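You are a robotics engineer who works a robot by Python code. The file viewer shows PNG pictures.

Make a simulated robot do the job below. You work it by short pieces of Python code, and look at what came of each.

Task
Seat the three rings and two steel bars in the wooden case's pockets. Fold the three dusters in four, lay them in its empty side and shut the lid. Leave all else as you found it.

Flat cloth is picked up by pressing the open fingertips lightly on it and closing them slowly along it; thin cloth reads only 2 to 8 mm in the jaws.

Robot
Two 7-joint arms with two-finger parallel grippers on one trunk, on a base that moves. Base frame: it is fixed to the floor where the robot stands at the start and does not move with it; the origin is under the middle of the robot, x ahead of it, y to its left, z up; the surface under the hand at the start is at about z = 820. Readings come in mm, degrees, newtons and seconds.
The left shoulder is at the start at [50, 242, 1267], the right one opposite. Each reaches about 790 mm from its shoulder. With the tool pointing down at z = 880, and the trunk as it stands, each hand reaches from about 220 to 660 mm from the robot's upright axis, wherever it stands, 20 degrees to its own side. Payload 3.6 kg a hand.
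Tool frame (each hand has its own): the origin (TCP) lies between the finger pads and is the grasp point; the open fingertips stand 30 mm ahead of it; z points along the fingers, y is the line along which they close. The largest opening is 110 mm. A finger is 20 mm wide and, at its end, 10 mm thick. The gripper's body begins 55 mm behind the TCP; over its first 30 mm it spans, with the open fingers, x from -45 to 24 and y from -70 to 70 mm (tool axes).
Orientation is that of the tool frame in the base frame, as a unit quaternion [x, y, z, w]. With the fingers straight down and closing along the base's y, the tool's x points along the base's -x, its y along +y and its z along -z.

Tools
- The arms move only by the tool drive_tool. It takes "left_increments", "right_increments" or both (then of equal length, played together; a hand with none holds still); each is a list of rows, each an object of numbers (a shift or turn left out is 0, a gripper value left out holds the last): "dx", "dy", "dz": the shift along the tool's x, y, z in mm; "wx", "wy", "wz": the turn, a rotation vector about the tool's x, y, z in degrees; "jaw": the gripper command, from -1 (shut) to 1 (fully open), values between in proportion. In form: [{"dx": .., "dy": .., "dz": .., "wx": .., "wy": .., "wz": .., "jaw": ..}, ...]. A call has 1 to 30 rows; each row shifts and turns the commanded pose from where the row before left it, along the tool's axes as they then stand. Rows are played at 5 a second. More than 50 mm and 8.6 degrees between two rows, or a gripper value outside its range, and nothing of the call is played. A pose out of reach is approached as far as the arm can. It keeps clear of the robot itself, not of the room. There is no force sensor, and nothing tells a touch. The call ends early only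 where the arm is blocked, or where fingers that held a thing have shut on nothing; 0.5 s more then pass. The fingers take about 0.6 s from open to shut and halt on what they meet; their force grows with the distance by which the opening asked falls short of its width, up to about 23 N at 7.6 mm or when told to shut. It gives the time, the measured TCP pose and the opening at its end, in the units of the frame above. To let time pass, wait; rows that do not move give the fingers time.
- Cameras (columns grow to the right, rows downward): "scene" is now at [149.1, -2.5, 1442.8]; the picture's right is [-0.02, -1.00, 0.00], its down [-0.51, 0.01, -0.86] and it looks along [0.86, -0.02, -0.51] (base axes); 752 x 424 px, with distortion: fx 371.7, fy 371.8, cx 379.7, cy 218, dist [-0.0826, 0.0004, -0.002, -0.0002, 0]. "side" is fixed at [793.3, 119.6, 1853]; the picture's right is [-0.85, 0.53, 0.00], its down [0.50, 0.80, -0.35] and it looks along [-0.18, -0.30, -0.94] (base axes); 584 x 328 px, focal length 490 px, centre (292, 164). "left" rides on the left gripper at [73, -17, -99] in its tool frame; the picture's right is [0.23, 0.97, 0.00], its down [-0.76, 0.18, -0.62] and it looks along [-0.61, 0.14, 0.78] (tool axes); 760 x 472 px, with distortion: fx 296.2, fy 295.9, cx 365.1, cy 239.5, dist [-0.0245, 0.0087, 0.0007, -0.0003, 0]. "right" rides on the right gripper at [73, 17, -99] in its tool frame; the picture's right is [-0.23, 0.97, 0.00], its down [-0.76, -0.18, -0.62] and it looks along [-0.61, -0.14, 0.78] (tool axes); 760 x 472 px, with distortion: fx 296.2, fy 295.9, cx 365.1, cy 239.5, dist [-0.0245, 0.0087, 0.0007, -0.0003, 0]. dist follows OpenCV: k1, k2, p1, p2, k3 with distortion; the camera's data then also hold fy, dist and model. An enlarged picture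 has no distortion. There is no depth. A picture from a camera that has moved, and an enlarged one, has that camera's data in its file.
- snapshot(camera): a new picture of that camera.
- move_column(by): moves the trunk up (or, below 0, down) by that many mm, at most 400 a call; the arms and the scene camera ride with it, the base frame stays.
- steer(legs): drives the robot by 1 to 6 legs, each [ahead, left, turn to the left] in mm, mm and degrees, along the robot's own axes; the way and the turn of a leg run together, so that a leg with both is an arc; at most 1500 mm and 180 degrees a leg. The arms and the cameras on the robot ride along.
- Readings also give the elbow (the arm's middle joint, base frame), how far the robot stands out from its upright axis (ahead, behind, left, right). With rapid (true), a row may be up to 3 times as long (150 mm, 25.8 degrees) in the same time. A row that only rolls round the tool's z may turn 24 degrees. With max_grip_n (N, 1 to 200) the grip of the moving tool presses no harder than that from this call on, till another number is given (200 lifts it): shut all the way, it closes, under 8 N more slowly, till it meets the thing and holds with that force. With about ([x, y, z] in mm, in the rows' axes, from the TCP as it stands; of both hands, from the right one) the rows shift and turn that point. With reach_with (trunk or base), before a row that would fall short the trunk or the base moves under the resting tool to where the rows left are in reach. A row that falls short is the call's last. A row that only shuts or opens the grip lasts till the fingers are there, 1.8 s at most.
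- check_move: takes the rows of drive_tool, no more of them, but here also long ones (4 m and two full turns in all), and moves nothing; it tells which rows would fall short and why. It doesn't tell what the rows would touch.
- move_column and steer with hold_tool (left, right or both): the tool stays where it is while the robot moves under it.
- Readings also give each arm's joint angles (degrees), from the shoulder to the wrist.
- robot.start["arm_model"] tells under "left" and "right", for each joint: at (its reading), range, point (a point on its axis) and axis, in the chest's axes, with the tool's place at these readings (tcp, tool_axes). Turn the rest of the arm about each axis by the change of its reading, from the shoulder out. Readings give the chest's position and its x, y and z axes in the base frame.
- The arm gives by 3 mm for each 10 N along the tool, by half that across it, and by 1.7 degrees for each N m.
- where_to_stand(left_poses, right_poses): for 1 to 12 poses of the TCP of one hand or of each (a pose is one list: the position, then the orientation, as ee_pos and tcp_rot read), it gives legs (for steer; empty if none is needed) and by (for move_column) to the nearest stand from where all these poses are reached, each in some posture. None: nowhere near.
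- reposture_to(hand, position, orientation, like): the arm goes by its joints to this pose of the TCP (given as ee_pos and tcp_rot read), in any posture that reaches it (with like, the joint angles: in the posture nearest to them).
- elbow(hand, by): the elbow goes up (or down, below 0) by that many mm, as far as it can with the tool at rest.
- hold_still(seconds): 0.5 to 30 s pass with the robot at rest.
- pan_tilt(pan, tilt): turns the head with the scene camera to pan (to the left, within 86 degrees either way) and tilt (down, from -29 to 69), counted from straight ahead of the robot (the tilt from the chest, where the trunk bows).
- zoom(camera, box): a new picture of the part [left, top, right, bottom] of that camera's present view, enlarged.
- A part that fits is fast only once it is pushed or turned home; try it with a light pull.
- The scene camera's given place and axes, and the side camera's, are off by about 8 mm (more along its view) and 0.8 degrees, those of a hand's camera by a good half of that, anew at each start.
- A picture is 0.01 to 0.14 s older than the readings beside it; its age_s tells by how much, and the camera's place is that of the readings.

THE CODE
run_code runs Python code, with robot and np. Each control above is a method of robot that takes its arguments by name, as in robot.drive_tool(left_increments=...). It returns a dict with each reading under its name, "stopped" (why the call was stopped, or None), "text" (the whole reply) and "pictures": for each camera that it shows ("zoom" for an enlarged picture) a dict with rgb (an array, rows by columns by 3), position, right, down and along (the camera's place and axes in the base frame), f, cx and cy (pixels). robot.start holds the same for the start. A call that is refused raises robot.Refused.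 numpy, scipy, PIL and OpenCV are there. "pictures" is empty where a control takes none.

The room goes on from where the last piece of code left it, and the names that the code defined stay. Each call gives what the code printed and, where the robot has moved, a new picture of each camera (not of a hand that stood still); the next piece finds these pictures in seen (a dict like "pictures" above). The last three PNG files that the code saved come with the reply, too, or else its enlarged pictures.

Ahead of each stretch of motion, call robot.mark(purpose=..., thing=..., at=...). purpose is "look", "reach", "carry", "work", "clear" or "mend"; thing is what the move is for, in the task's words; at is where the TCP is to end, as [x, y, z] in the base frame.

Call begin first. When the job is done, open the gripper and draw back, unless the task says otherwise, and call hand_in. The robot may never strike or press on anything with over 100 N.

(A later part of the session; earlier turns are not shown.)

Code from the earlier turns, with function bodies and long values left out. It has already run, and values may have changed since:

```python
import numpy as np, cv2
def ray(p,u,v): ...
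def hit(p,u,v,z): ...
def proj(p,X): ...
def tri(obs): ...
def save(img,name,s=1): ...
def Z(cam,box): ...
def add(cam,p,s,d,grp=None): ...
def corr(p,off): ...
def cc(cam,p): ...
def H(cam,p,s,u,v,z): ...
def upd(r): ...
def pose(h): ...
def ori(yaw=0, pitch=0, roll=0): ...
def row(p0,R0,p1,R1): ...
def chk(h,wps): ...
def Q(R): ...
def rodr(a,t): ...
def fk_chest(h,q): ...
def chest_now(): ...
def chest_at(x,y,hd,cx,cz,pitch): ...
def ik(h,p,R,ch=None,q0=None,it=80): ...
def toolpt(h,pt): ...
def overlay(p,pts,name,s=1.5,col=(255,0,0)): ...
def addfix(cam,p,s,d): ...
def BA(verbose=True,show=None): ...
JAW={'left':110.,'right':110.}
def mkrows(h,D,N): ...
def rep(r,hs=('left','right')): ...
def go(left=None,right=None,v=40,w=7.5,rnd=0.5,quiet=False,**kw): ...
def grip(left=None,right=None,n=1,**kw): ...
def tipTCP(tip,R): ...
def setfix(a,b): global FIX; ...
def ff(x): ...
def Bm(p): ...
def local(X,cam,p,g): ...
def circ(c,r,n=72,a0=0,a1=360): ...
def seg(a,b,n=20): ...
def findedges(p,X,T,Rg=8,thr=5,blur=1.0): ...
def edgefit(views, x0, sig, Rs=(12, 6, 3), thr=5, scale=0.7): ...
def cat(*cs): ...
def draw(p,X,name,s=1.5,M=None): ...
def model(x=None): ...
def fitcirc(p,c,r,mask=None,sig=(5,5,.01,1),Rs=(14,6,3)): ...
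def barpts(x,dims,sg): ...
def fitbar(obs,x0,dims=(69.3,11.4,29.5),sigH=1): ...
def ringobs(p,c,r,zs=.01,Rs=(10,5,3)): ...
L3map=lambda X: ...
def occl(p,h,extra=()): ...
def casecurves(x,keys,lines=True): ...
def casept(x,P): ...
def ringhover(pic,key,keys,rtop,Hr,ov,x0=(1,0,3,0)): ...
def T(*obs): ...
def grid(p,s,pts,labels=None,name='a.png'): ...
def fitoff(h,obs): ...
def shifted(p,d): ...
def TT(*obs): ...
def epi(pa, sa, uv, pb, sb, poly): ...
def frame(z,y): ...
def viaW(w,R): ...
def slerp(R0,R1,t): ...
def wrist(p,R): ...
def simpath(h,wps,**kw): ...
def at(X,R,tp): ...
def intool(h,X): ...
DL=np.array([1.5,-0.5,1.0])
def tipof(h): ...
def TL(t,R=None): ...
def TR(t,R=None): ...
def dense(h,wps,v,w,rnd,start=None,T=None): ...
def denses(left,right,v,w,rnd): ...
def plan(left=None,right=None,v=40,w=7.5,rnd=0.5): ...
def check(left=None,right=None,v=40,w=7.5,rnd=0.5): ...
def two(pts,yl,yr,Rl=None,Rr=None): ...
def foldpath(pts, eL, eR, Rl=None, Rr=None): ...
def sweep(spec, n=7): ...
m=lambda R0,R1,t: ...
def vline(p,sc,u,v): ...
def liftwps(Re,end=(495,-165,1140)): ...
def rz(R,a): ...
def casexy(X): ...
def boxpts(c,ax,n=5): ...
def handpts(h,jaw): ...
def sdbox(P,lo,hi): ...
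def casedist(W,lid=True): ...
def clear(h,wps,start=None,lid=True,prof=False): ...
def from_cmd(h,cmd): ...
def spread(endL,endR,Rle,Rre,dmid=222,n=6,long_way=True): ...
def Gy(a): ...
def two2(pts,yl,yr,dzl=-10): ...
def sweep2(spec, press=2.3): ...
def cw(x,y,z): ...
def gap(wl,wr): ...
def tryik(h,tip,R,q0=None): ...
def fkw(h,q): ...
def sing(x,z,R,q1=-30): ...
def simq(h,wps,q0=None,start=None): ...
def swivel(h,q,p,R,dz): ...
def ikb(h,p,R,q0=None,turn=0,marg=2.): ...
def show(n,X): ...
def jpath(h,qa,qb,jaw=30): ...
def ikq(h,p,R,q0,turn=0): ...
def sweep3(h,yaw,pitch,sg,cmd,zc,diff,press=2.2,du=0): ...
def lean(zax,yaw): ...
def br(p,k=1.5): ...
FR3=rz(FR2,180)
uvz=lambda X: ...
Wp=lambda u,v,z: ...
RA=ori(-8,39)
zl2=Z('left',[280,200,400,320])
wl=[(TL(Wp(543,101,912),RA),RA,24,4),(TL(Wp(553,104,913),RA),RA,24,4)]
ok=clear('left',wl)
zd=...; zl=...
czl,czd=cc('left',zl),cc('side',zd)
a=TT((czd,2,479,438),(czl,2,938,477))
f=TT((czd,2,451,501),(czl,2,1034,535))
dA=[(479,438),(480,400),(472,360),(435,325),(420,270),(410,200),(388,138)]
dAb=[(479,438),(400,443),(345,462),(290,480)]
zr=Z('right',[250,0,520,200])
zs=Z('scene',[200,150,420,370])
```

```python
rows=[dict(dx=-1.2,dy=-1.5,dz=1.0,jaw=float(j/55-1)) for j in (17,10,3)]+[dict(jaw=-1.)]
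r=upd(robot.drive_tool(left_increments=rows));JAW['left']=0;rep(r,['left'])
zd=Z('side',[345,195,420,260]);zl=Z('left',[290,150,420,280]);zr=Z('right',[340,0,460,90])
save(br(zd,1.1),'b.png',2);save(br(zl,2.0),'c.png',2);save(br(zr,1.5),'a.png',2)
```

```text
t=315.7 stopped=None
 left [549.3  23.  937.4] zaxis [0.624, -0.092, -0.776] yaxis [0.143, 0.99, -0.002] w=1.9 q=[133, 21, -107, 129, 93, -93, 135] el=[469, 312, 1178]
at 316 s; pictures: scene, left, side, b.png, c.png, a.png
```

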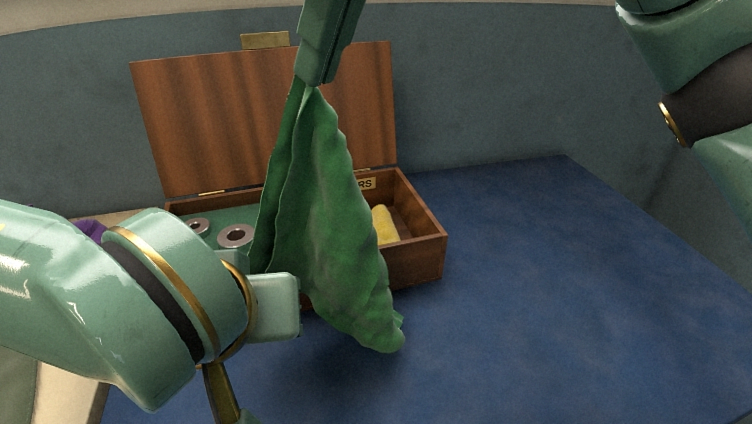

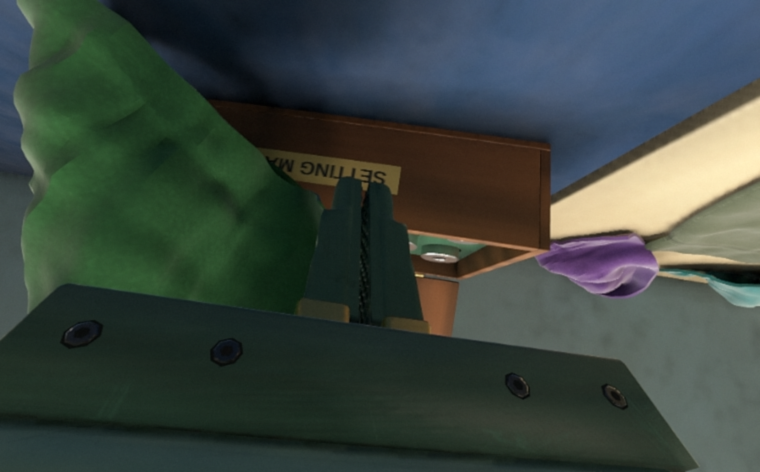

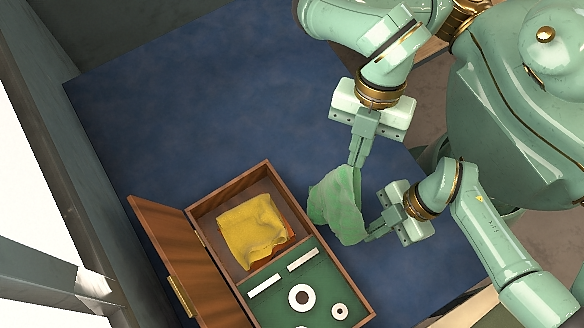

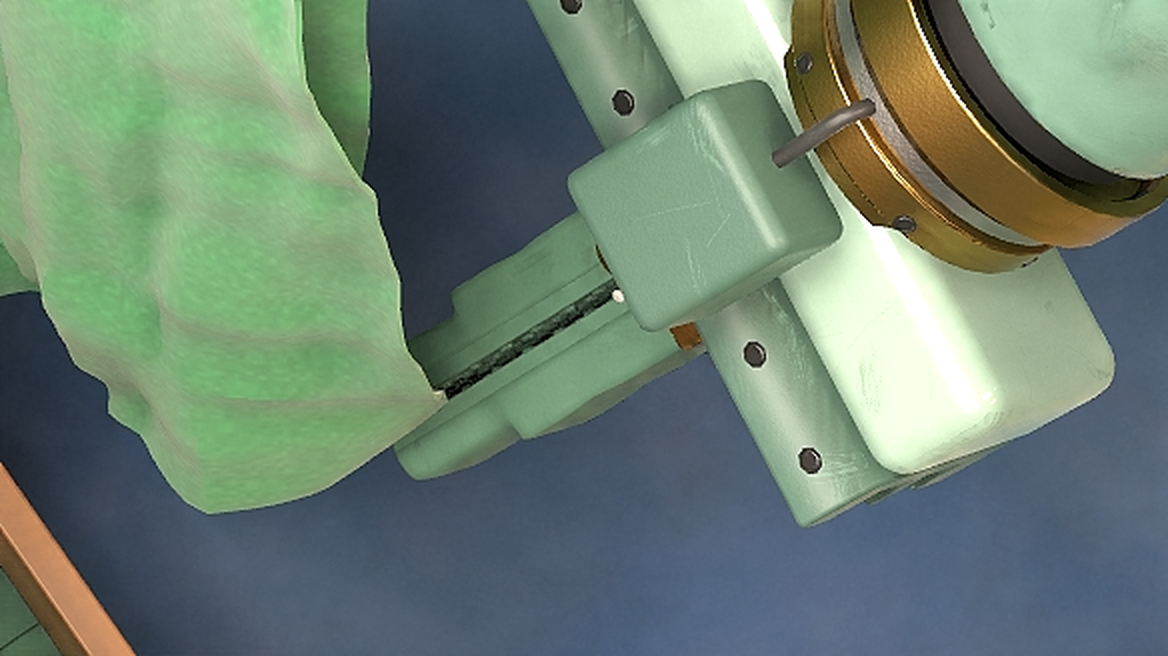

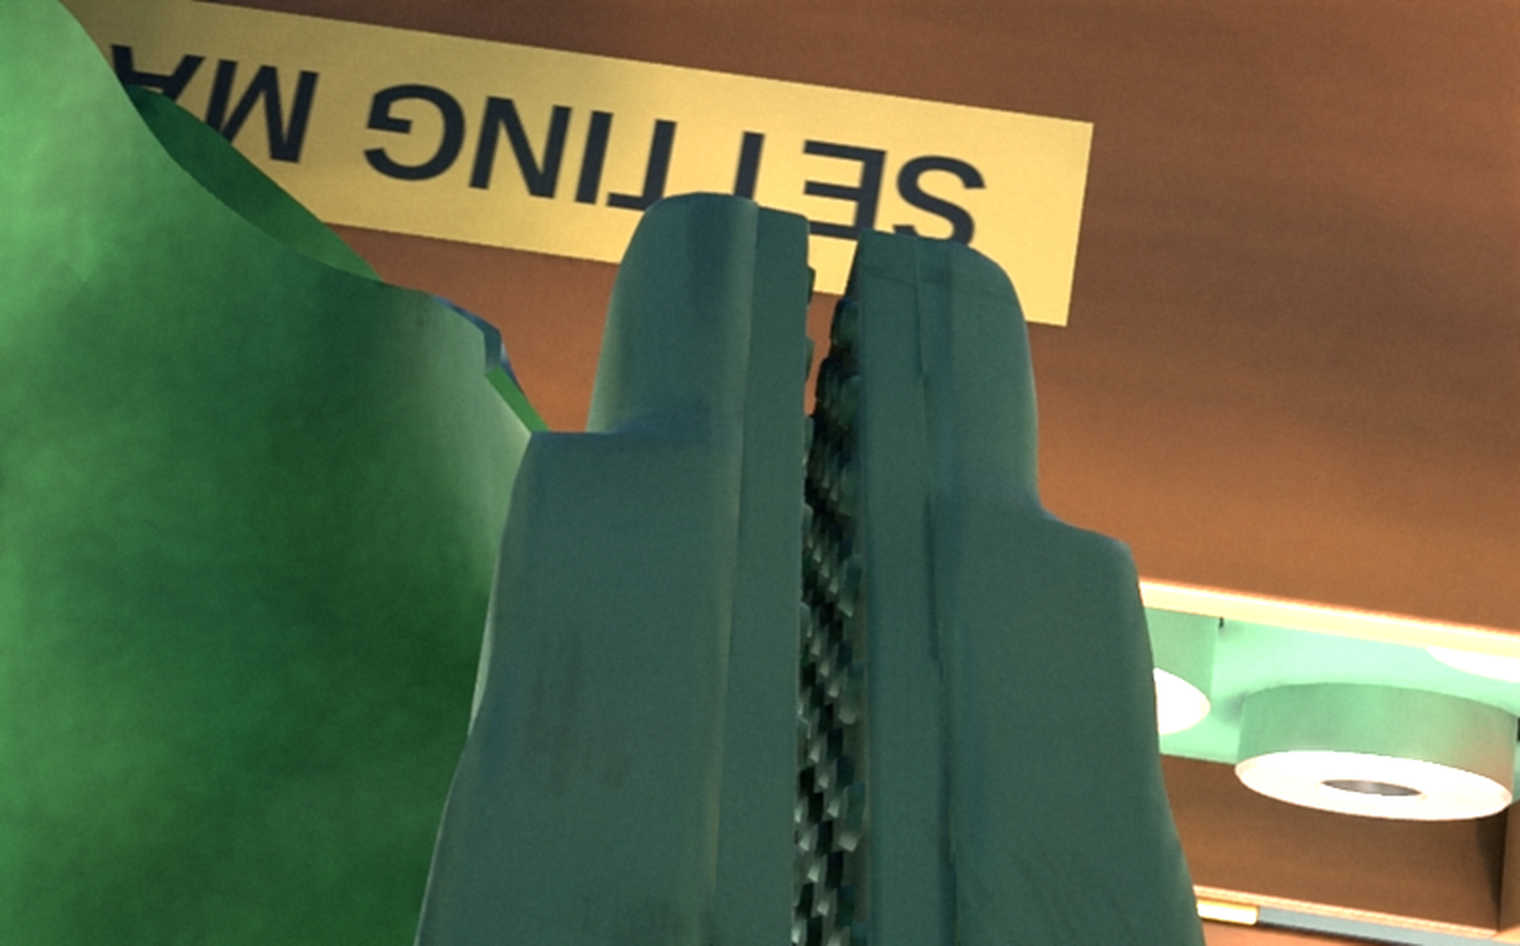

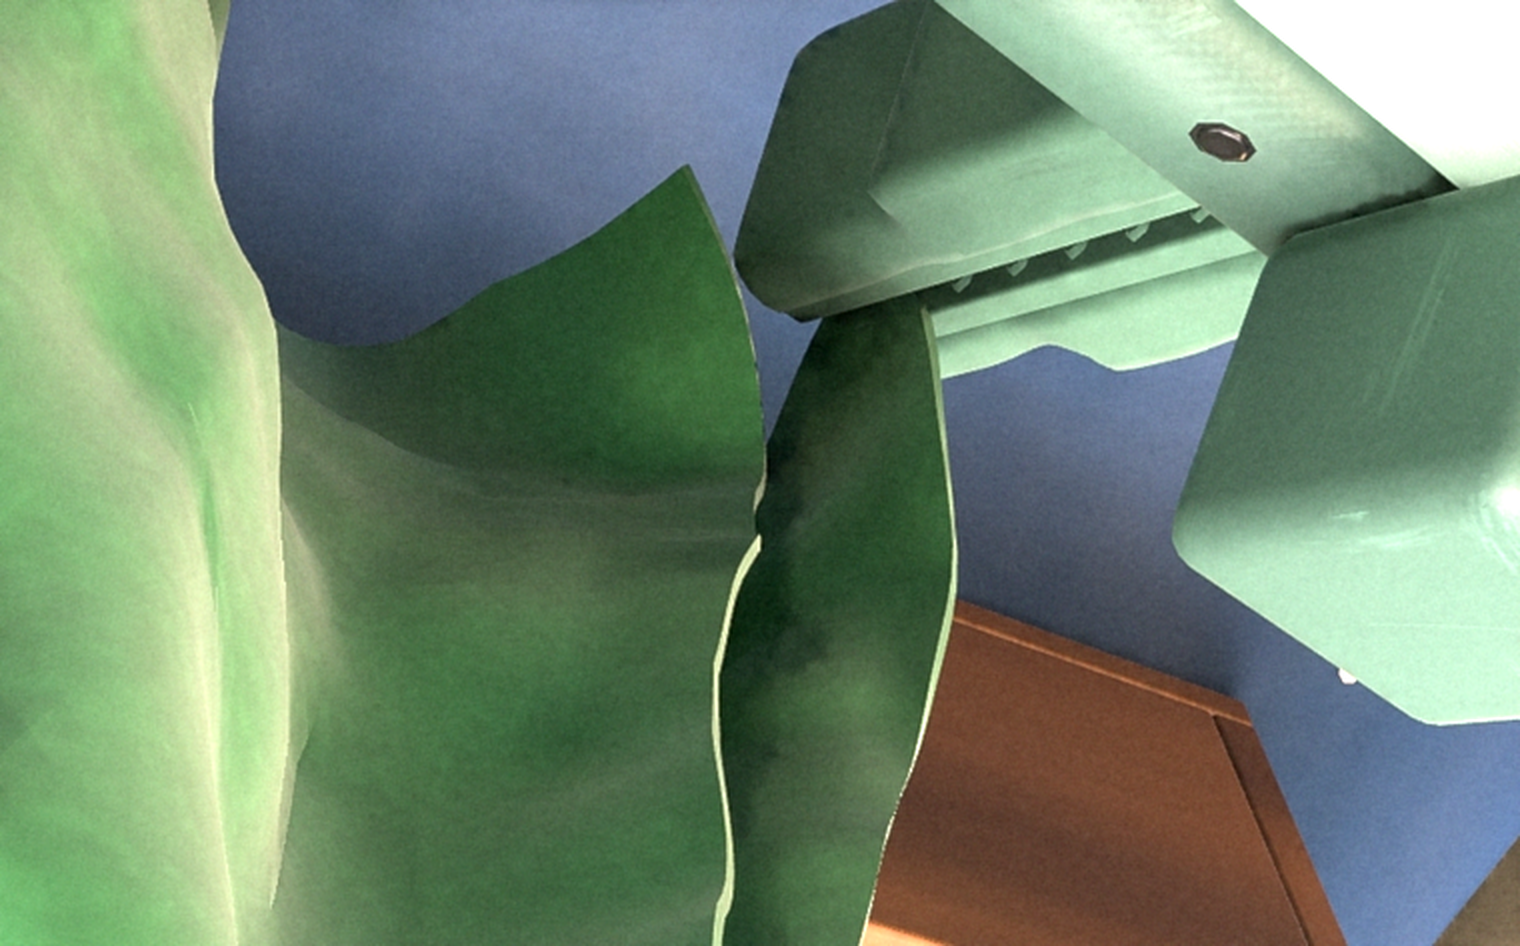

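```python
FL3=ori(-89,-20)
wl,wr=spread([580,54,1100],[578,-182,1105],Gy(-14)*ori(-89,-8),Gy(-12)*FR3,dmid=238,long_way=False)
print(simq('left',wl)[::6].round());print(simq('right',wr)[::8].round())
clear('left',wl);clear('right',wr);gap(wl,wr)
st=(wl[-1][0],wl[-1][1]);q=simq('left',wl)[-1][:7]
for tip,g in [((583,66,1068),-20),((566,66,1048),-20),((510,66,1032),-18),((413,66,940),-2),((480,66,928),3),((545,66,884),7),((565,66,831),9)]:
    R=Gy(g)*FL3;w=[(TL(tip,R),R,0)];o=simq('left',w,q,st);q=o[-1][:7];print(tip,o[-1].round(),o[:,7].max().round(1));st=(w[0][0],R)
clear('left',w,start=st)
```

```text
roll -55.41198490690075
[567.  42. 941.] [ 569.  -83. 1143.]
[568.  60. 967.] [ 570. -103. 1140.]
[570.  72. 998.] [ 571. -123. 1134.]
[ 572.   76. 1033.] [ 573. -143. 1127.]
[ 575.   71. 1069.] [ 575. -162. 1117.]
[ 578.   54. 1105.] [ 578. -182. 1105.]
[[ 133.   21. -107.  129.   93.  -93.  135.    0.  469.  312. 1178.]
 [ 134.   24. -105.  129.   98.  -92.  122.    0.  462.  332. 1181.]
 [ 136.   30. -100.  126.  109.  -92.   97.    0.  447.  360. 1186.]
 [ 138.   32.  -97.  120.  123.  -98.   74.    0.  438.  370. 1194.]
 [ 141.   30.  -94.  111.  136. -107.   57.    0.  434.  360. 1208.]
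 [ 144.   24.  -93.  100.  148. -118.   42.    0.  433.  332. 1229.]
 [ 147.   17.  -93.   87.  159. -129.   31.    0.  430.  291. 1248.]]
[[ 122.   19.  -52.   96. -141.  142.  166.    0.  459. -337. 1149.]
 [ 122.   22.  -53.   96. -139.  141.  159.    0.  455. -348. 1150.]
 [ 123.   27.  -55.   96. -133.  140.  143.    0.  444. -374. 1150.]
 [ 124.   32.  -58.   97. -129.  138.  126.    0.  432. -398. 1148.]
 [ 123.   37.  -61.   98. -125.  136.  108.    0.  419. -422. 1141.]]
left clearance [case, table] {'cam': [215.5, 126.9], 'body': [127.9, 142.7], 'wrist': [195.0, 182.5], 'fingers': [59.8, 86.3]}
right clearance [case, table] {'cam': [309.7, 368.1], 'body': [284.7, 347.0], 'wrist': [338.9, 412.9], 'fingers': [206.5, 279.9]}
hand gap 122.0
(583, 66, 1068) [ 148.   12. -101.   92.  155. -131.   37.    0.  431.  267. 1252.] 0.0
(566, 66, 1048) [ 147.   13. -101.   98.  153. -128.   40.    0.  432.  272. 1250.] 0.0
(510, 66, 1032) [ 151.   14. -100.  109.  157. -124.   46.    0.  421.  277. 1262.] 0.0
(413, 66, 940) [ 141.   12. -100.  122.  159. -112.   52.    0.  452.  266. 1224.] 0.0
(480, 66, 928) [ 135.   14. -103.  108.  158. -119.   41.    0.  471.  273. 1191.] 0.0
(545, 66, 884) [ 125.   12. -105.   93.  153. -123.   32.    0.  492.  263. 1140.] 0.0
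(565, 66, 831) [ 116.   11. -106.   87.  146. -122.   27.    0.  502.  256. 1096.] 0.0
left clearance [case, table] {'cam': [82.4, 152.1], 'body': [-0.5, 69.3], 'wrist': [53.6, 133.9], 'fingers': [40.4, 5.5]}
at 316 s; pictures: none, as the robot has not moved
```

```python
robot.mark(purpose='work',thing='green duster, spread for folding',at=[float(v) for v in wl[-1][0]])
r=go(wl,wr,v=22,w=7)
zs=Z('scene',[100,20,600,424]);save(br(zs,1.3),'a.png',2)
zd=Z('side',[250,90,470,290]);save(br(zd,1.2),'b.png',2)
print(tipof('left'),tipof('right'))
```

```text
t=319.4 stopped=None
 left [ 572.6   47.8 1134.4] zaxis [0.237, 0.145, -0.961] yaxis [0.97, 0.012, 0.241] w=1.9 q=[148, 16, -94, 86, 160, -130, 30] el=[429, 285, 1252]
 right [ 568.4 -185.9 1128.9] zaxis [0.195, 0.261, -0.945] yaxis [-0.978, -0.014, -0.206] w=1.5 q=[123, 40, -63, 98, -123, 134, 102] el=[411, -435, 1137]
[ 578.2   52.6 1104.6] [ 578.7 -181.6 1104.4]
at 321 s; pictures: scene, right, left, side, a.png, b.png
```

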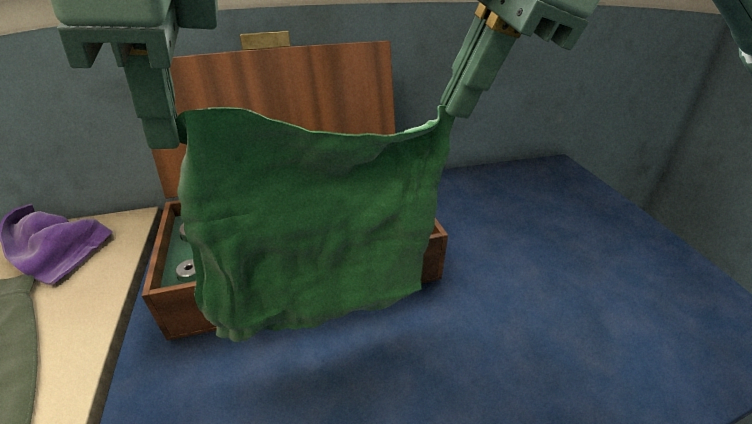

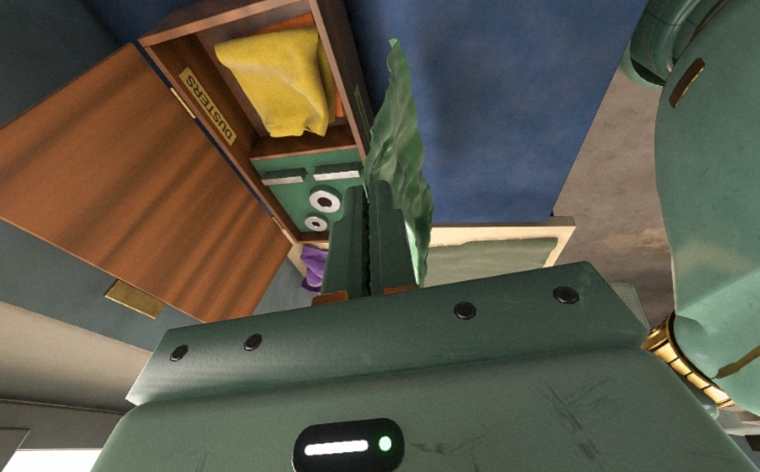

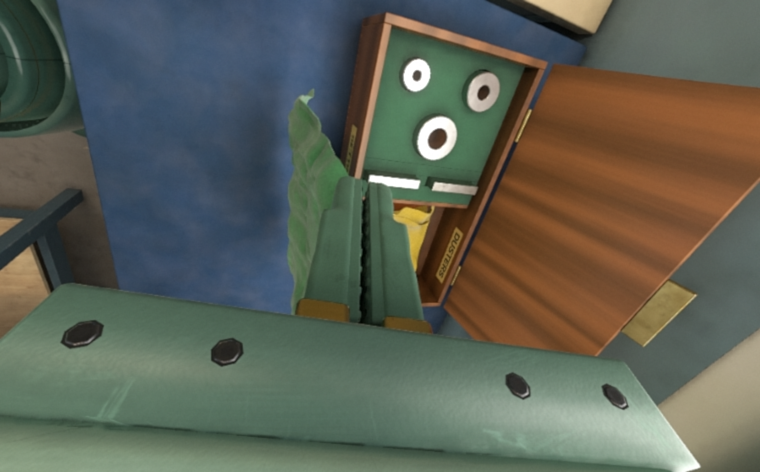

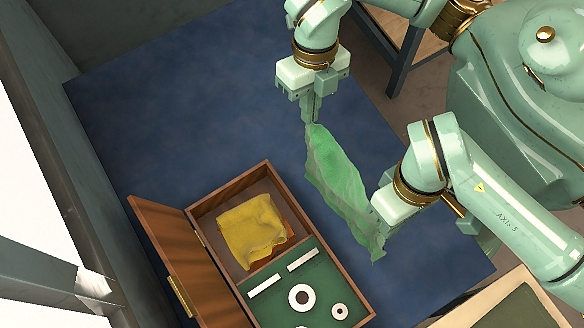

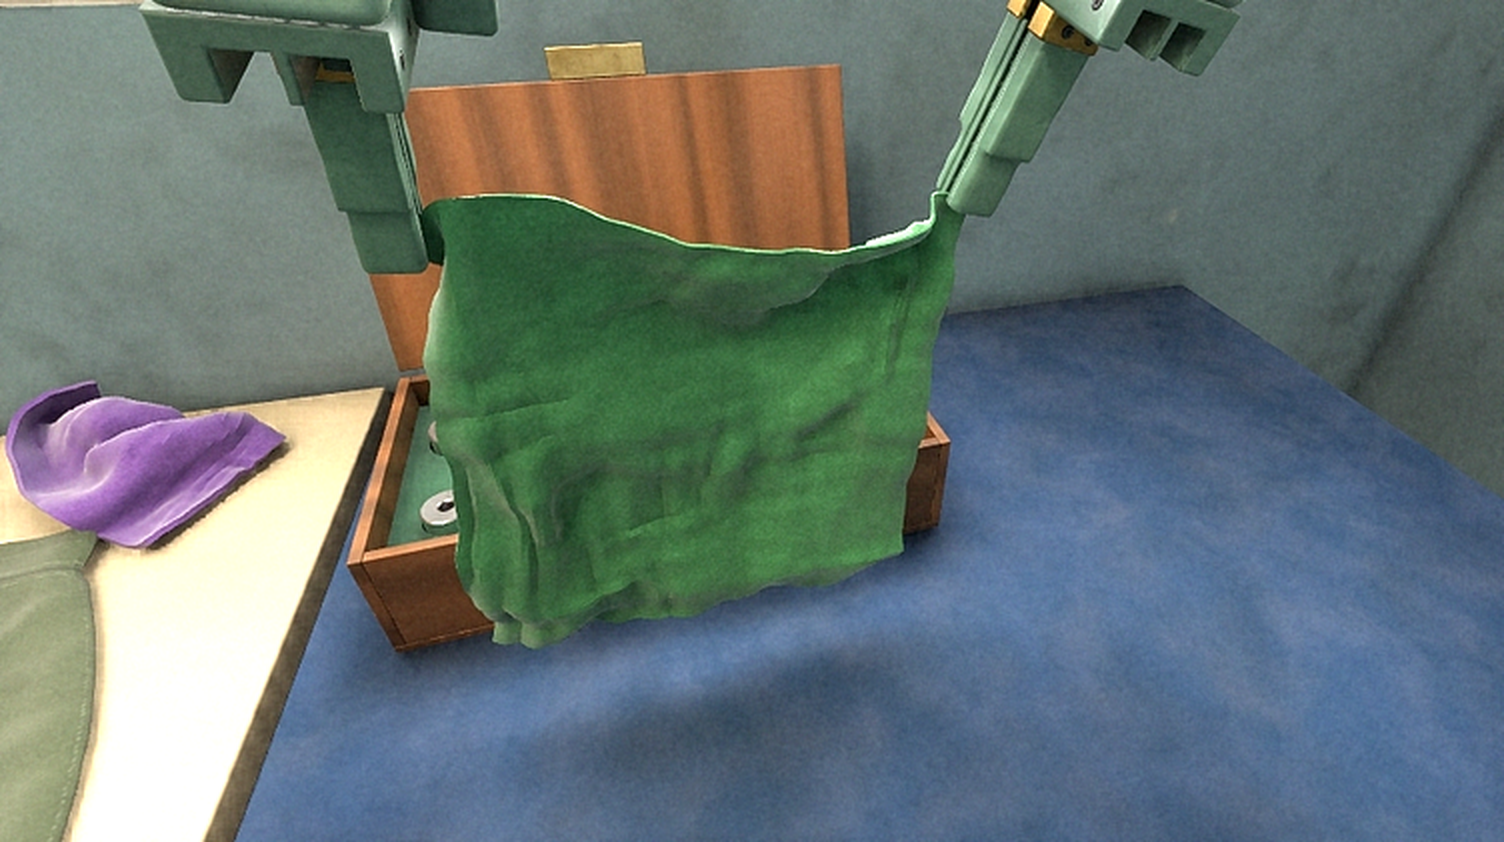

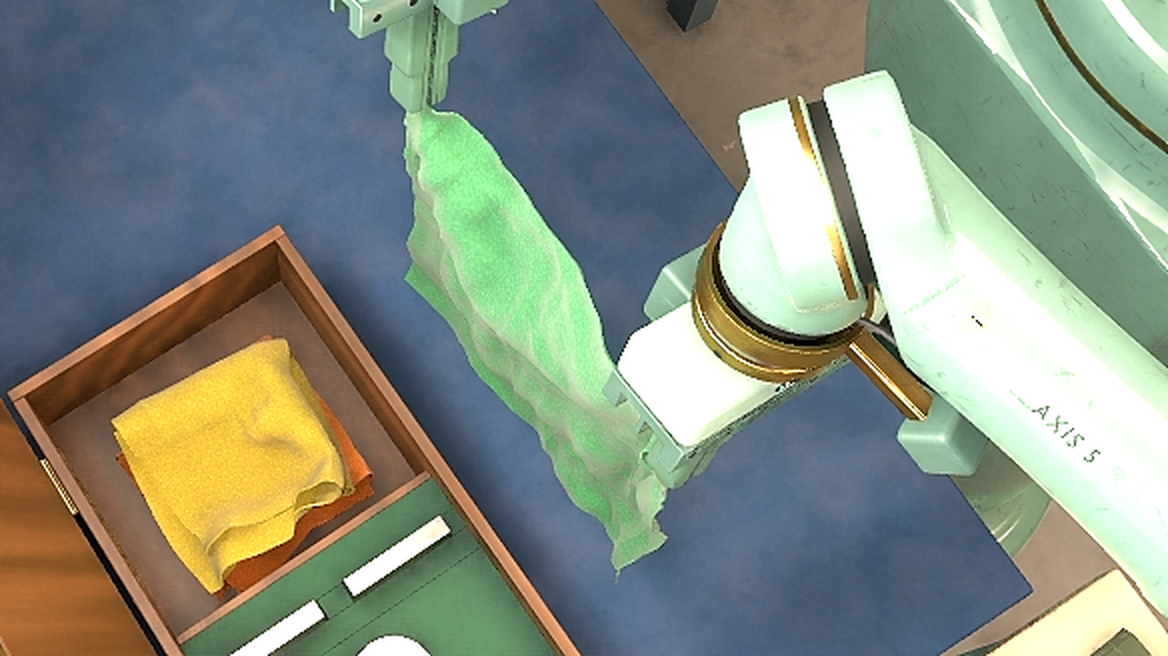

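```python
czs,czd=cc('scene',zs),cc('side',zd)
print('BR',TT((czs,2,902,551),(czd,2,405,277)))
zl=Z('left',[270,70,350,150]);zs2=Z('scene',[190,280,290,350]);zd2=Z('side',[355,235,405,275])
save(br(zl,1.3),'a.png',2);save(br(zs2,1.4),'b.png',2);save(br(zd2,1.1),'c.png',2)
dT=[(432,112),(460,115),(500,160),(520,190),(575,260),(595,310),(605,360),(612,372)]
for uv in [(925,228),(880,245),(830,252),(760,252),(690,245),(620,222)]: print(epi(czs,2,uv,czd,2,dT))
```

```text
BR (array([ 585.6, -168.6,  869.6]), [3.2, 3.2])
(array([ 561.4, -154.6, 1101.5]), np.float64(0.11), (465, 121))
(array([ 557.8, -133.2, 1097.6]), np.float64(0.04), (493, 152))
(array([ 557.6, -111.3, 1097.1]), np.float64(0.05), (517, 185))
(array([ 557.5,  -81.8, 1100.4]), np.float64(0.21), (550, 228))
(array([ 559.3,  -54.6, 1105.6]), np.float64(0.06), (578, 268))
(array([ 567.6,  -29.9, 1114.3]), np.float64(0.16), (595, 311))
at 321 s; pictures: a.png, b.png, c.png
```

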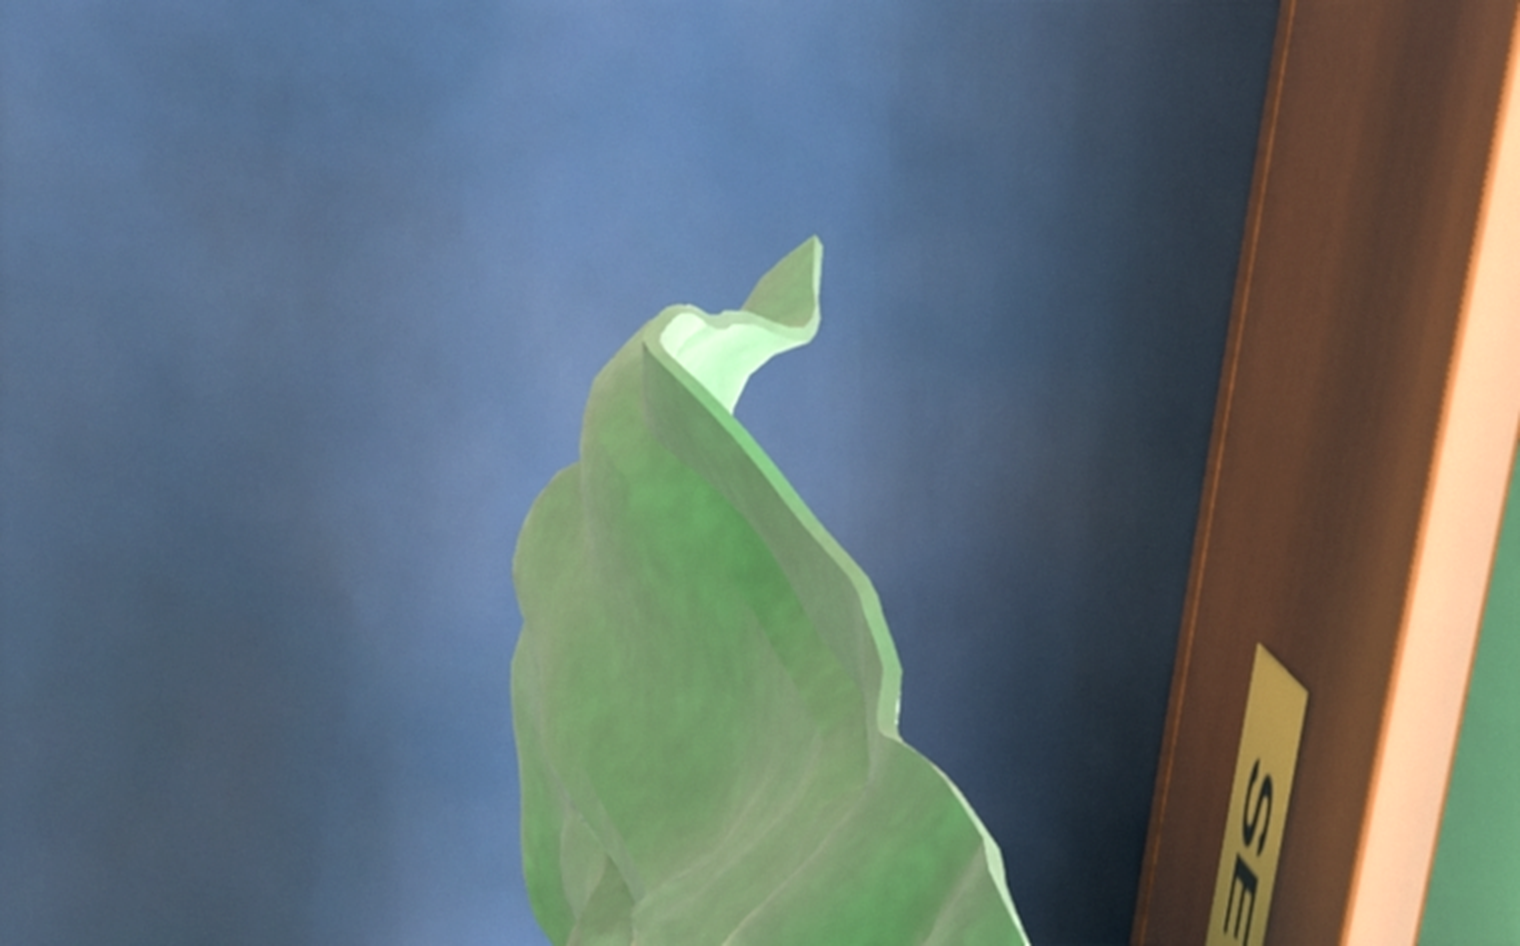

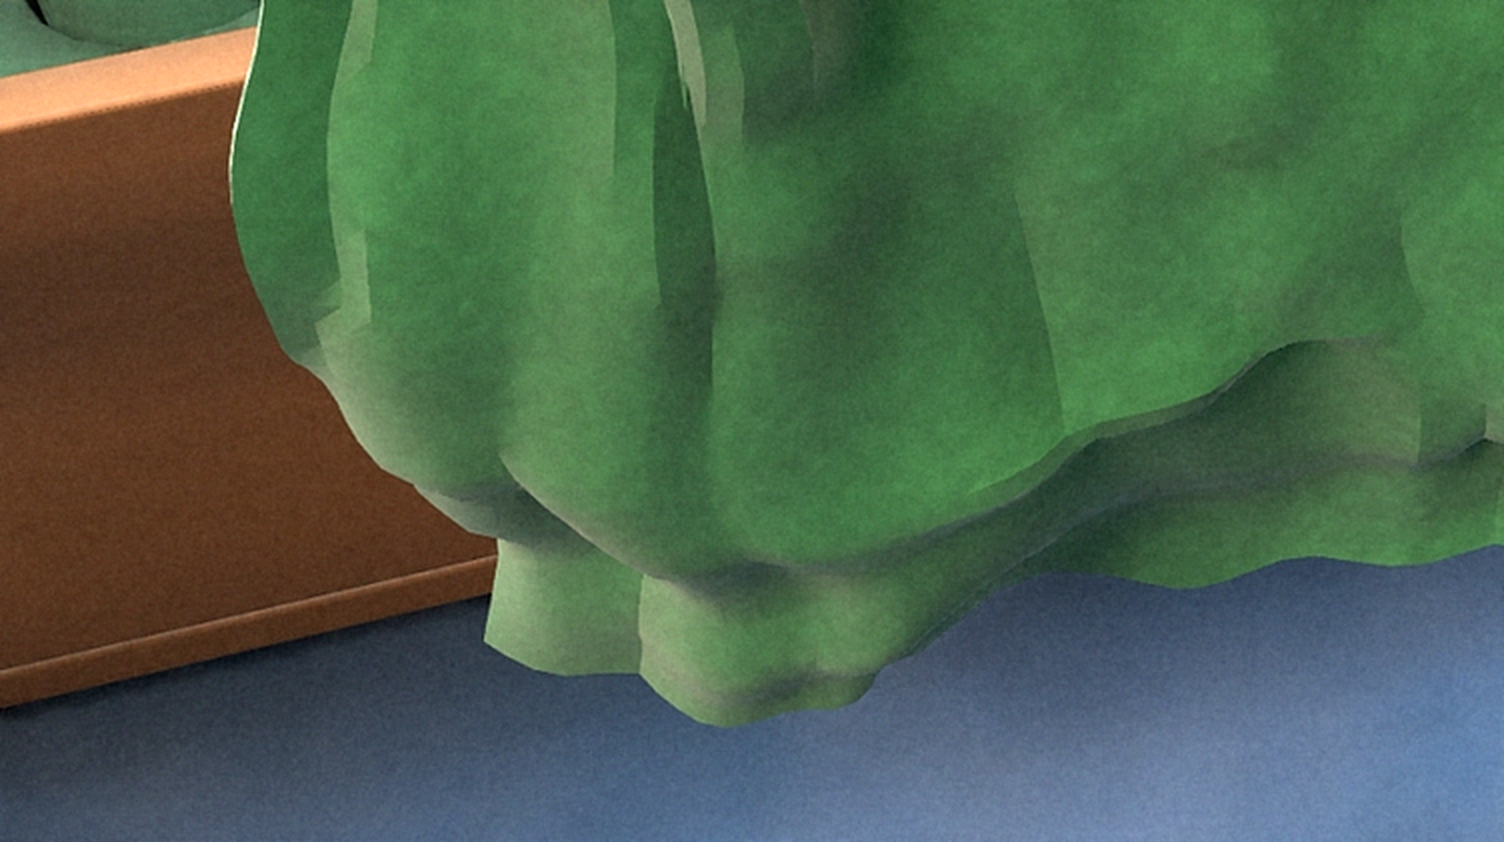

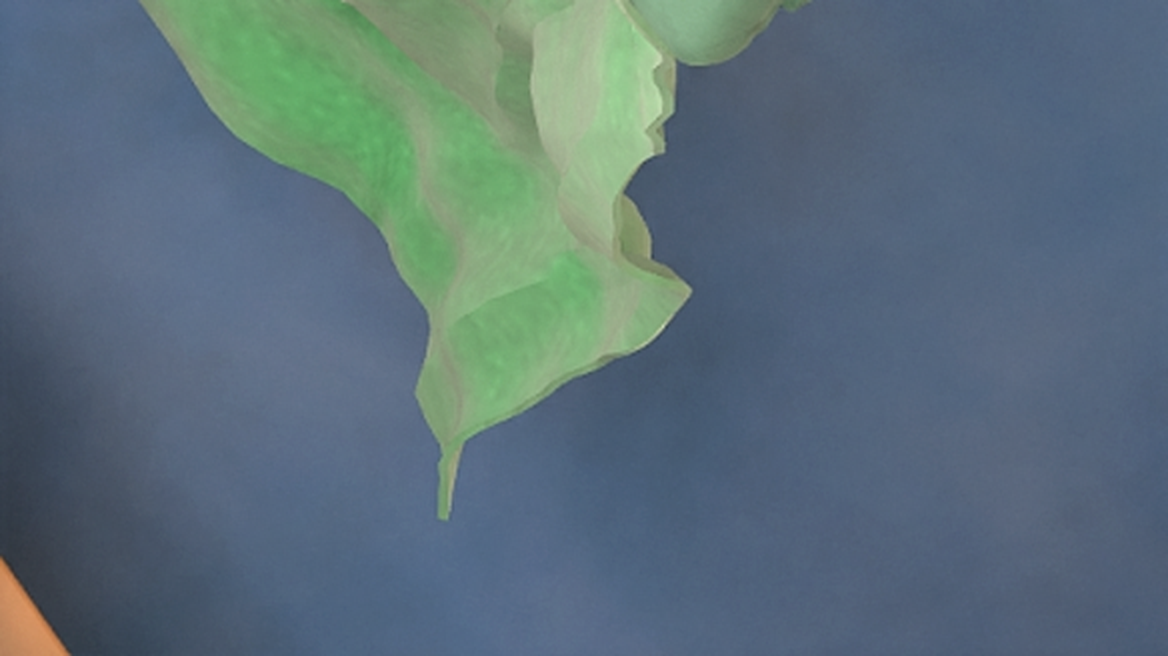

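```python
print('BL',TT((cc('scene',zs2),2,485,640),(cc('side',zd2),2,444,519),(cc('left',zl),2,816,238)))
print('BR',TT((czs,2,902,551),(czd,2,405,277),(cc('right',seen['right']),1,392,39)))
def two3(pts,yl,yr,dzl):
    wl=[];wr=[]
    for x,z,gl,gr in pts:
        a,b=Gy(gl)*FL3,Gy(gr)*FR3
        wl.append((TL([x,yl,z+dzl],a),a,0));wr.append((TR([x,yr,z],b),b,0))
    return wl,wr
wl,wr=two3([(580,1078,-16,-14),(564,1054,-16,-14),(508,1036,-14,-10),(411,946,-2,2)],66,-182,-4)
print(simq('left',wl)[::8].round());print(simq('right',wr)[::8].round());clear('left',wl);clear('right',wr);gap(wl,wr);check(wl,wr,v=16)
```

```text
BL (array([582.3,  72.4, 875.9]), [1.3, 1.9, 2.9])
BR (array([ 585. , -167.2,  871.8]), [3.9, 2.9, 1.5])
[[ 147.   16.  -94.   86.  160. -130.   30.    0.  429.  284. 1251.]
 [ 148.   14.  -98.   87.  160. -131.   32.    0.  428.  275. 1254.]
 [ 149.   13. -101.   98.  159. -128.   39.    0.  429.  271. 1255.]
 [ 149.   14. -101.  111.  161. -122.   45.    0.  427.  276. 1256.]
 [ 144.   13. -100.  120.  160. -114.   50.    0.  443.  270. 1236.]]
[[ 123.   40.  -63.   98. -123.  134.  101.    0.  411. -435. 1137.]
 [ 119.   42.  -61.  103. -124.  131.  105.    0.  410. -443. 1119.]
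 [ 112.   46.  -56.  116. -122.  130.  113.    0.  400. -462. 1089.]
 [ 105.   49.  -52.  128. -117.  130.  122.    0.  389. -475. 1061.]
 [  95.   52.  -48.  137. -114.  128.  130.    0.  377. -485. 1028.]]
left clearance [case, table] {'cam': [290.5, 260.0], 'body': [200.6, 183.7], 'wrist': [256.9, 248.1], 'fingers': [158.9, 117.7]}
right clearance [case, table] {'cam': [269.8, 216.4], 'body': [206.0, 199.1], 'wrist': [260.2, 259.4], 'fingers': [167.0, 122.6]}
hand gap 132.4
18 rows: every row is in reach
at 321 s; pictures: scene, side
```

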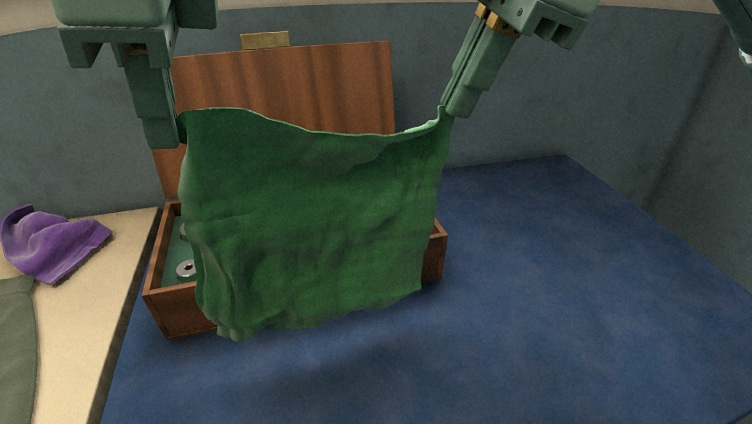

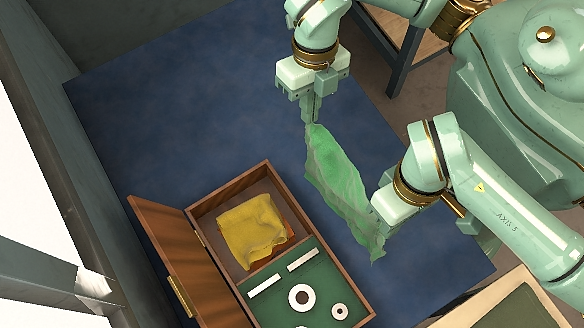

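```python
robot.mark(purpose='work',thing='green duster, first fold',at=[float(v) for v in wl[-1][0]])
r=go(wl,wr,v=16)
zd=Z('side',[270,90,480,290]);save(br(zd,1.2),'b.png',2)
zs=Z('scene',[100,220,560,424]);save(br(zs,1.3),'a.png',2)
print(tipof('left'),tipof('right'))
```

```text
t=325.4 stopped=None
 left [410.8  55.2 971.3] zaxis [0.02, 0.338, -0.941] yaxis [0.999, 0.025, 0.03] w=1.9 q=[142, 12, -100, 122, 159, -111, 52] el=[450, 267, 1228]
 right [ 407.5 -186.6  970.7] zaxis [-0.034, 0.259, -0.965] yaxis [-0.999, -0.017, 0.031] w=1.5 q=[91, 52, -46, 140, -114, 128, 132] el=[374, -486, 1015]
[409.9  65.8 942.1] [ 410.9 -182.3  945.6]
at 326 s; pictures: scene, right, left, side, b.png, a.png
```

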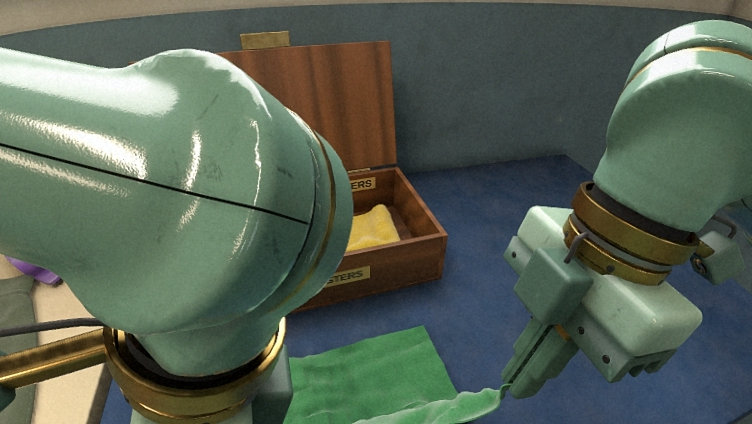

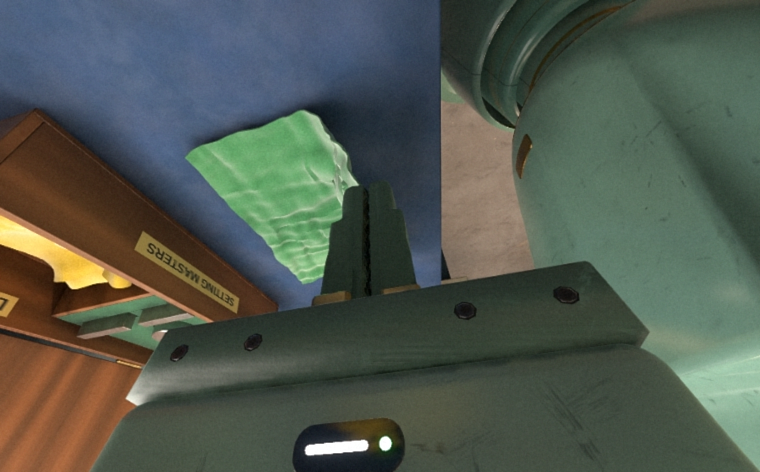

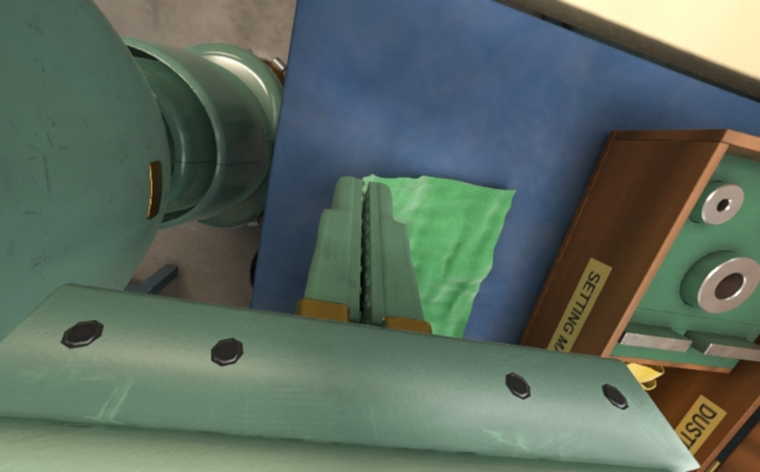

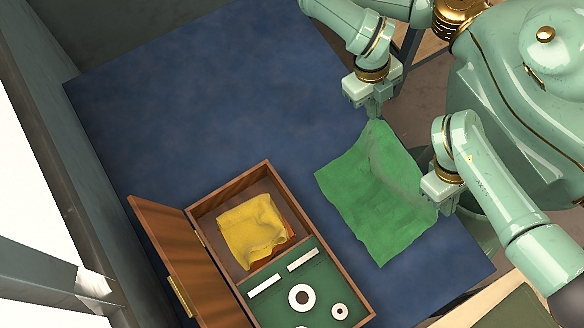

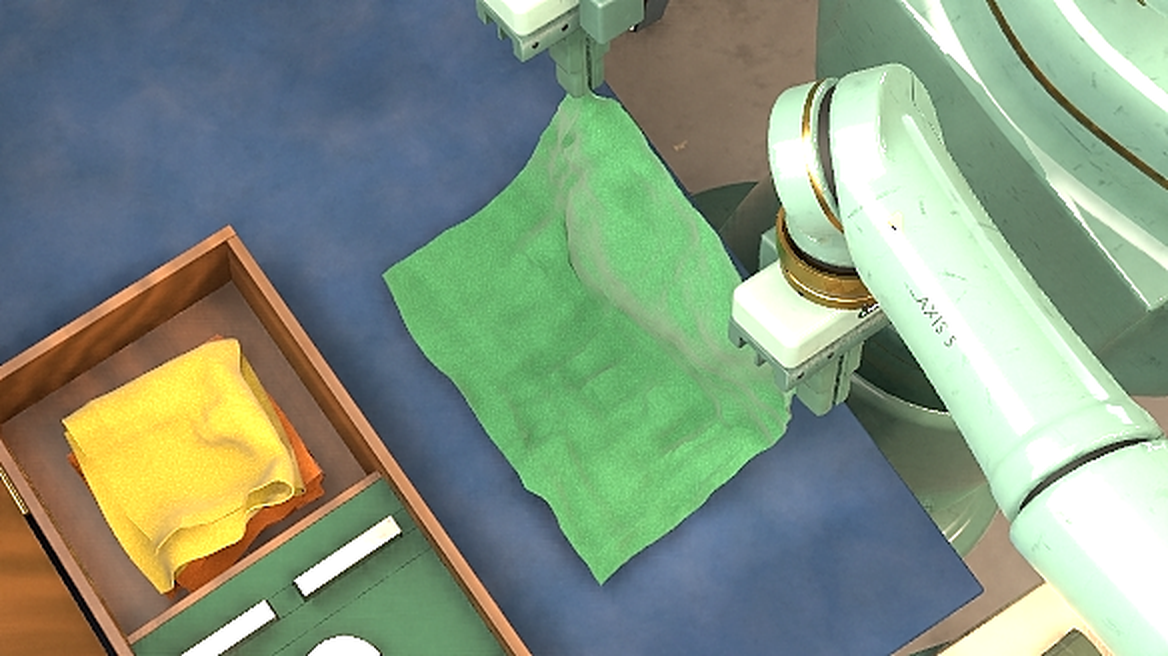

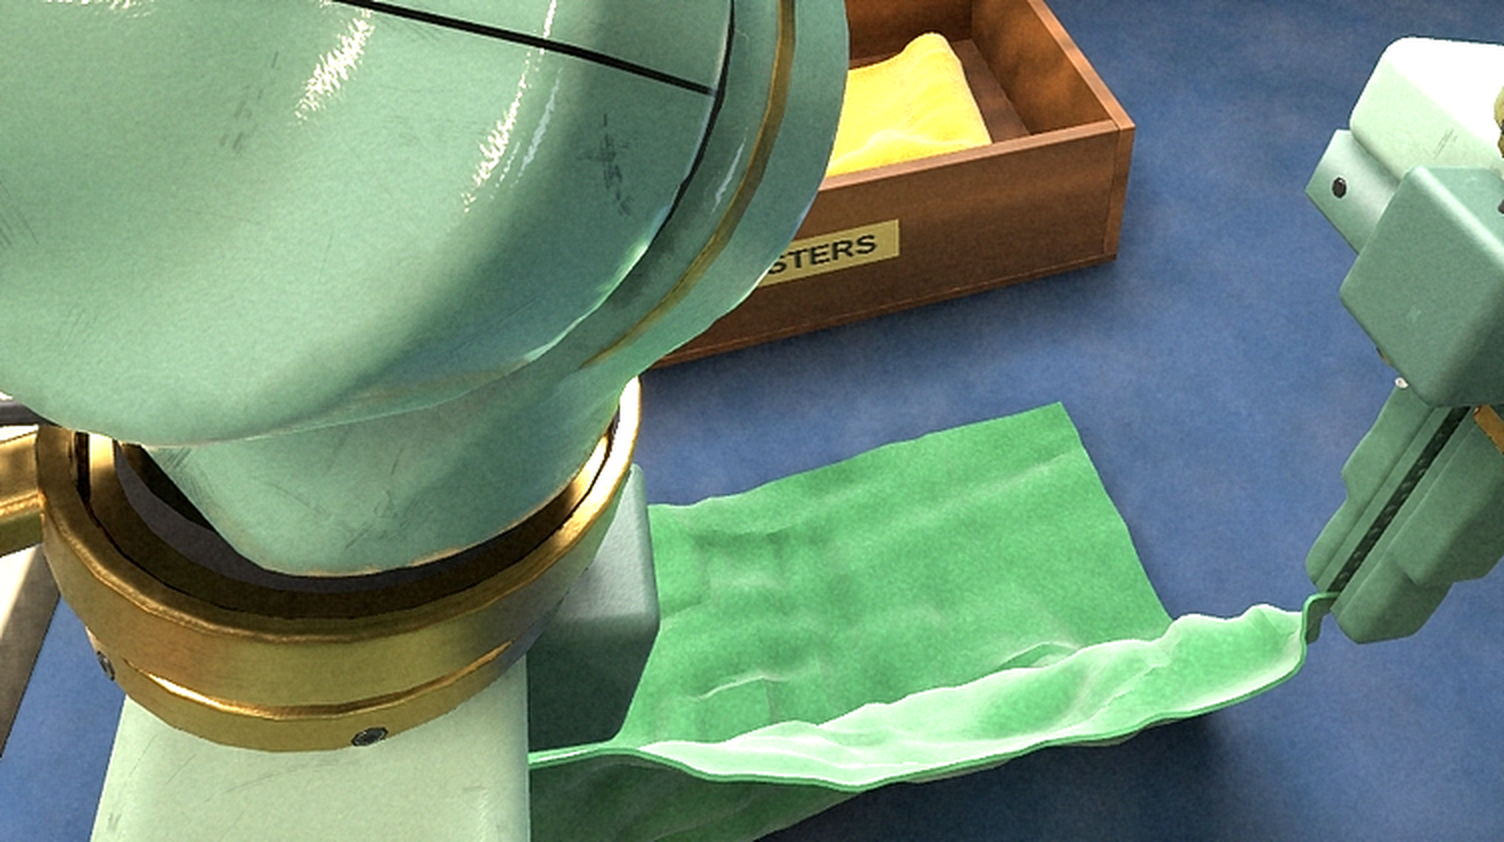

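```python
czs,czd=cc('scene',zs),cc('side',zd)
cR=TT((czs,2,1060,402),(czd,2,383,275),(cc('right',seen['right']),1,186,158));cL=TT((czd,2,603,584),(cc('left',seen['left']),1,516,190))
print(cR,cL,np.linalg.norm(cR[0]-cL[0]))
print([H('side',zd,2,u,v,824).round().tolist() for u,v in [(383,275),(410,335),(455,385),(520,480),(545,500),(603,584),(690,510),(740,475),(470,220),(510,185)]])
eL=np.array([cL[0][0]-10,cL[0][1]+3,832]);eR=np.array([cR[0][0]-6,cR[0][1]-3,831])
print(eL,eR)
wl,wr=foldpath([(.42,95,3),(.78,52,6),(.97,19,7),(1,0,7)],eL,eR,FL3,FR3)
print(simq('left',wl)[::13].round());print(simq('right',wr)[::13].round());clear('left',wl);clear('right',wr);gap(wl,wr)
```

```text
(array([ 561.6, -166.6,  833.5]), [1.5, 0.7, 2.0]) (array([557.7,  82. , 839.2]), [0.5, 0.5]) 248.70291875189514
[[560.0, -170.0, 824.0], [568.0, -124.0, 824.0], [561.0, -78.0, 824.0], [561.0, -2.0, 824.0], [555.0, 18.0, 824.0], [554.0, 82.0, 824.0], [478.0, 73.0, 824.0], [437.0, 72.0, 824.0], [486.0, -172.0, 824.0], [448.0, -179.0, 824.0]]
[547.7  85.  832. ] [ 555.6 -169.6  831. ]
[[ 142.   12. -100.  122.  159. -111.   51.    0.  450.  267. 1227.]
 [ 137.   15. -103.  115.  158. -116.   44.    0.  464.  279. 1201.]
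 [ 125.   15. -106.  101.  150. -120.   34.    0.  489.  283. 1141.]
 [ 118.   15. -106.   96.  144. -119.   30.    0.  498.  280. 1104.]]
[[  91.   52.  -46.  140. -114.  128.  132.    0.  374. -486. 1014.]
 [  91.   50.  -53.  131. -119.  126.  124.    0.  382. -478. 1010.]
 [  89.   45.  -62.  114. -125.  121.  114.    0.  400. -456.  991.]
 [  85.   42.  -65.  107. -127.  117.  111.    0.  404. -445.  972.]]
left clearance [case, table] {'cam': [97.5, 153.6], 'body': [18.9, 71.3], 'wrist': [64.2, 136.3], 'fingers': [59.8, 6.9]}
right clearance [case, table] {'cam': [90.1, 100.8], 'body': [19.7, 78.6], 'wrist': [68.3, 142.3], 'fingers': [60.6, 6.7]}
hand gap 134.1
at 326 s; pictures: none, as the robot has not moved
```

```python
eL=np.array([547,85,832.]);eR=np.array([552.5,-166.5,831.])
wl,wr=foldpath([(.42,95,3),(.78,52,6),(.97,19,8),(1,0,8)],eL,eR,FL3,FR3)
if min(clear('left',wl),clear('right',wr))>8 and check(wl,wr,v=15):
    robot.mark(purpose='work',thing='green duster, first fold',at=[float(v) for v in wl[-1][0]])
    r=go(wl,wr,v=15)
    zd=Z('side',[290,110,470,290]);save(br(zd,1.2),'b.png',2)
    zs=Z('scene',[130,270,500,424]);save(br(zs,1.3),'a.png',2)
    print(tipof('left'),tipof('right'))
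```

```text
left clearance [case, table] {'cam': [96.1, 153.4], 'body': [18.1, 70.8], 'wrist': [62.6, 135.6], 'fingers': [59.1, 6.7]}
right clearance [case, table] {'cam': [89.3, 100.6], 'body': [21.0, 77.5], 'wrist': [67.8, 141.6], 'fingers': [62.1, 6.5]}
16 rows: every row is in reach
t=329.1 stopped=None
 left [553.2  73.3 861.7] zaxis [-0.133, 0.346, -0.929] yaxis [0.991, 0.017, -0.136] w=1.9 q=[118, 14, -107, 95, 145, -120, 30] el=[498, 278, 1106]
 right [ 552.7 -171.1  856. ] zaxis [-0.136, 0.256, -0.957] yaxis [-0.991, -0.022, 0.135] w=1.5 q=[86, 42, -65, 107, -127, 117, 111] el=[406, -443, 973]
[547.7  84.2 832.8] [ 553.  -167.   831.2]
at 329 s; pictures: scene, right, left, side, b.png, a.png
```

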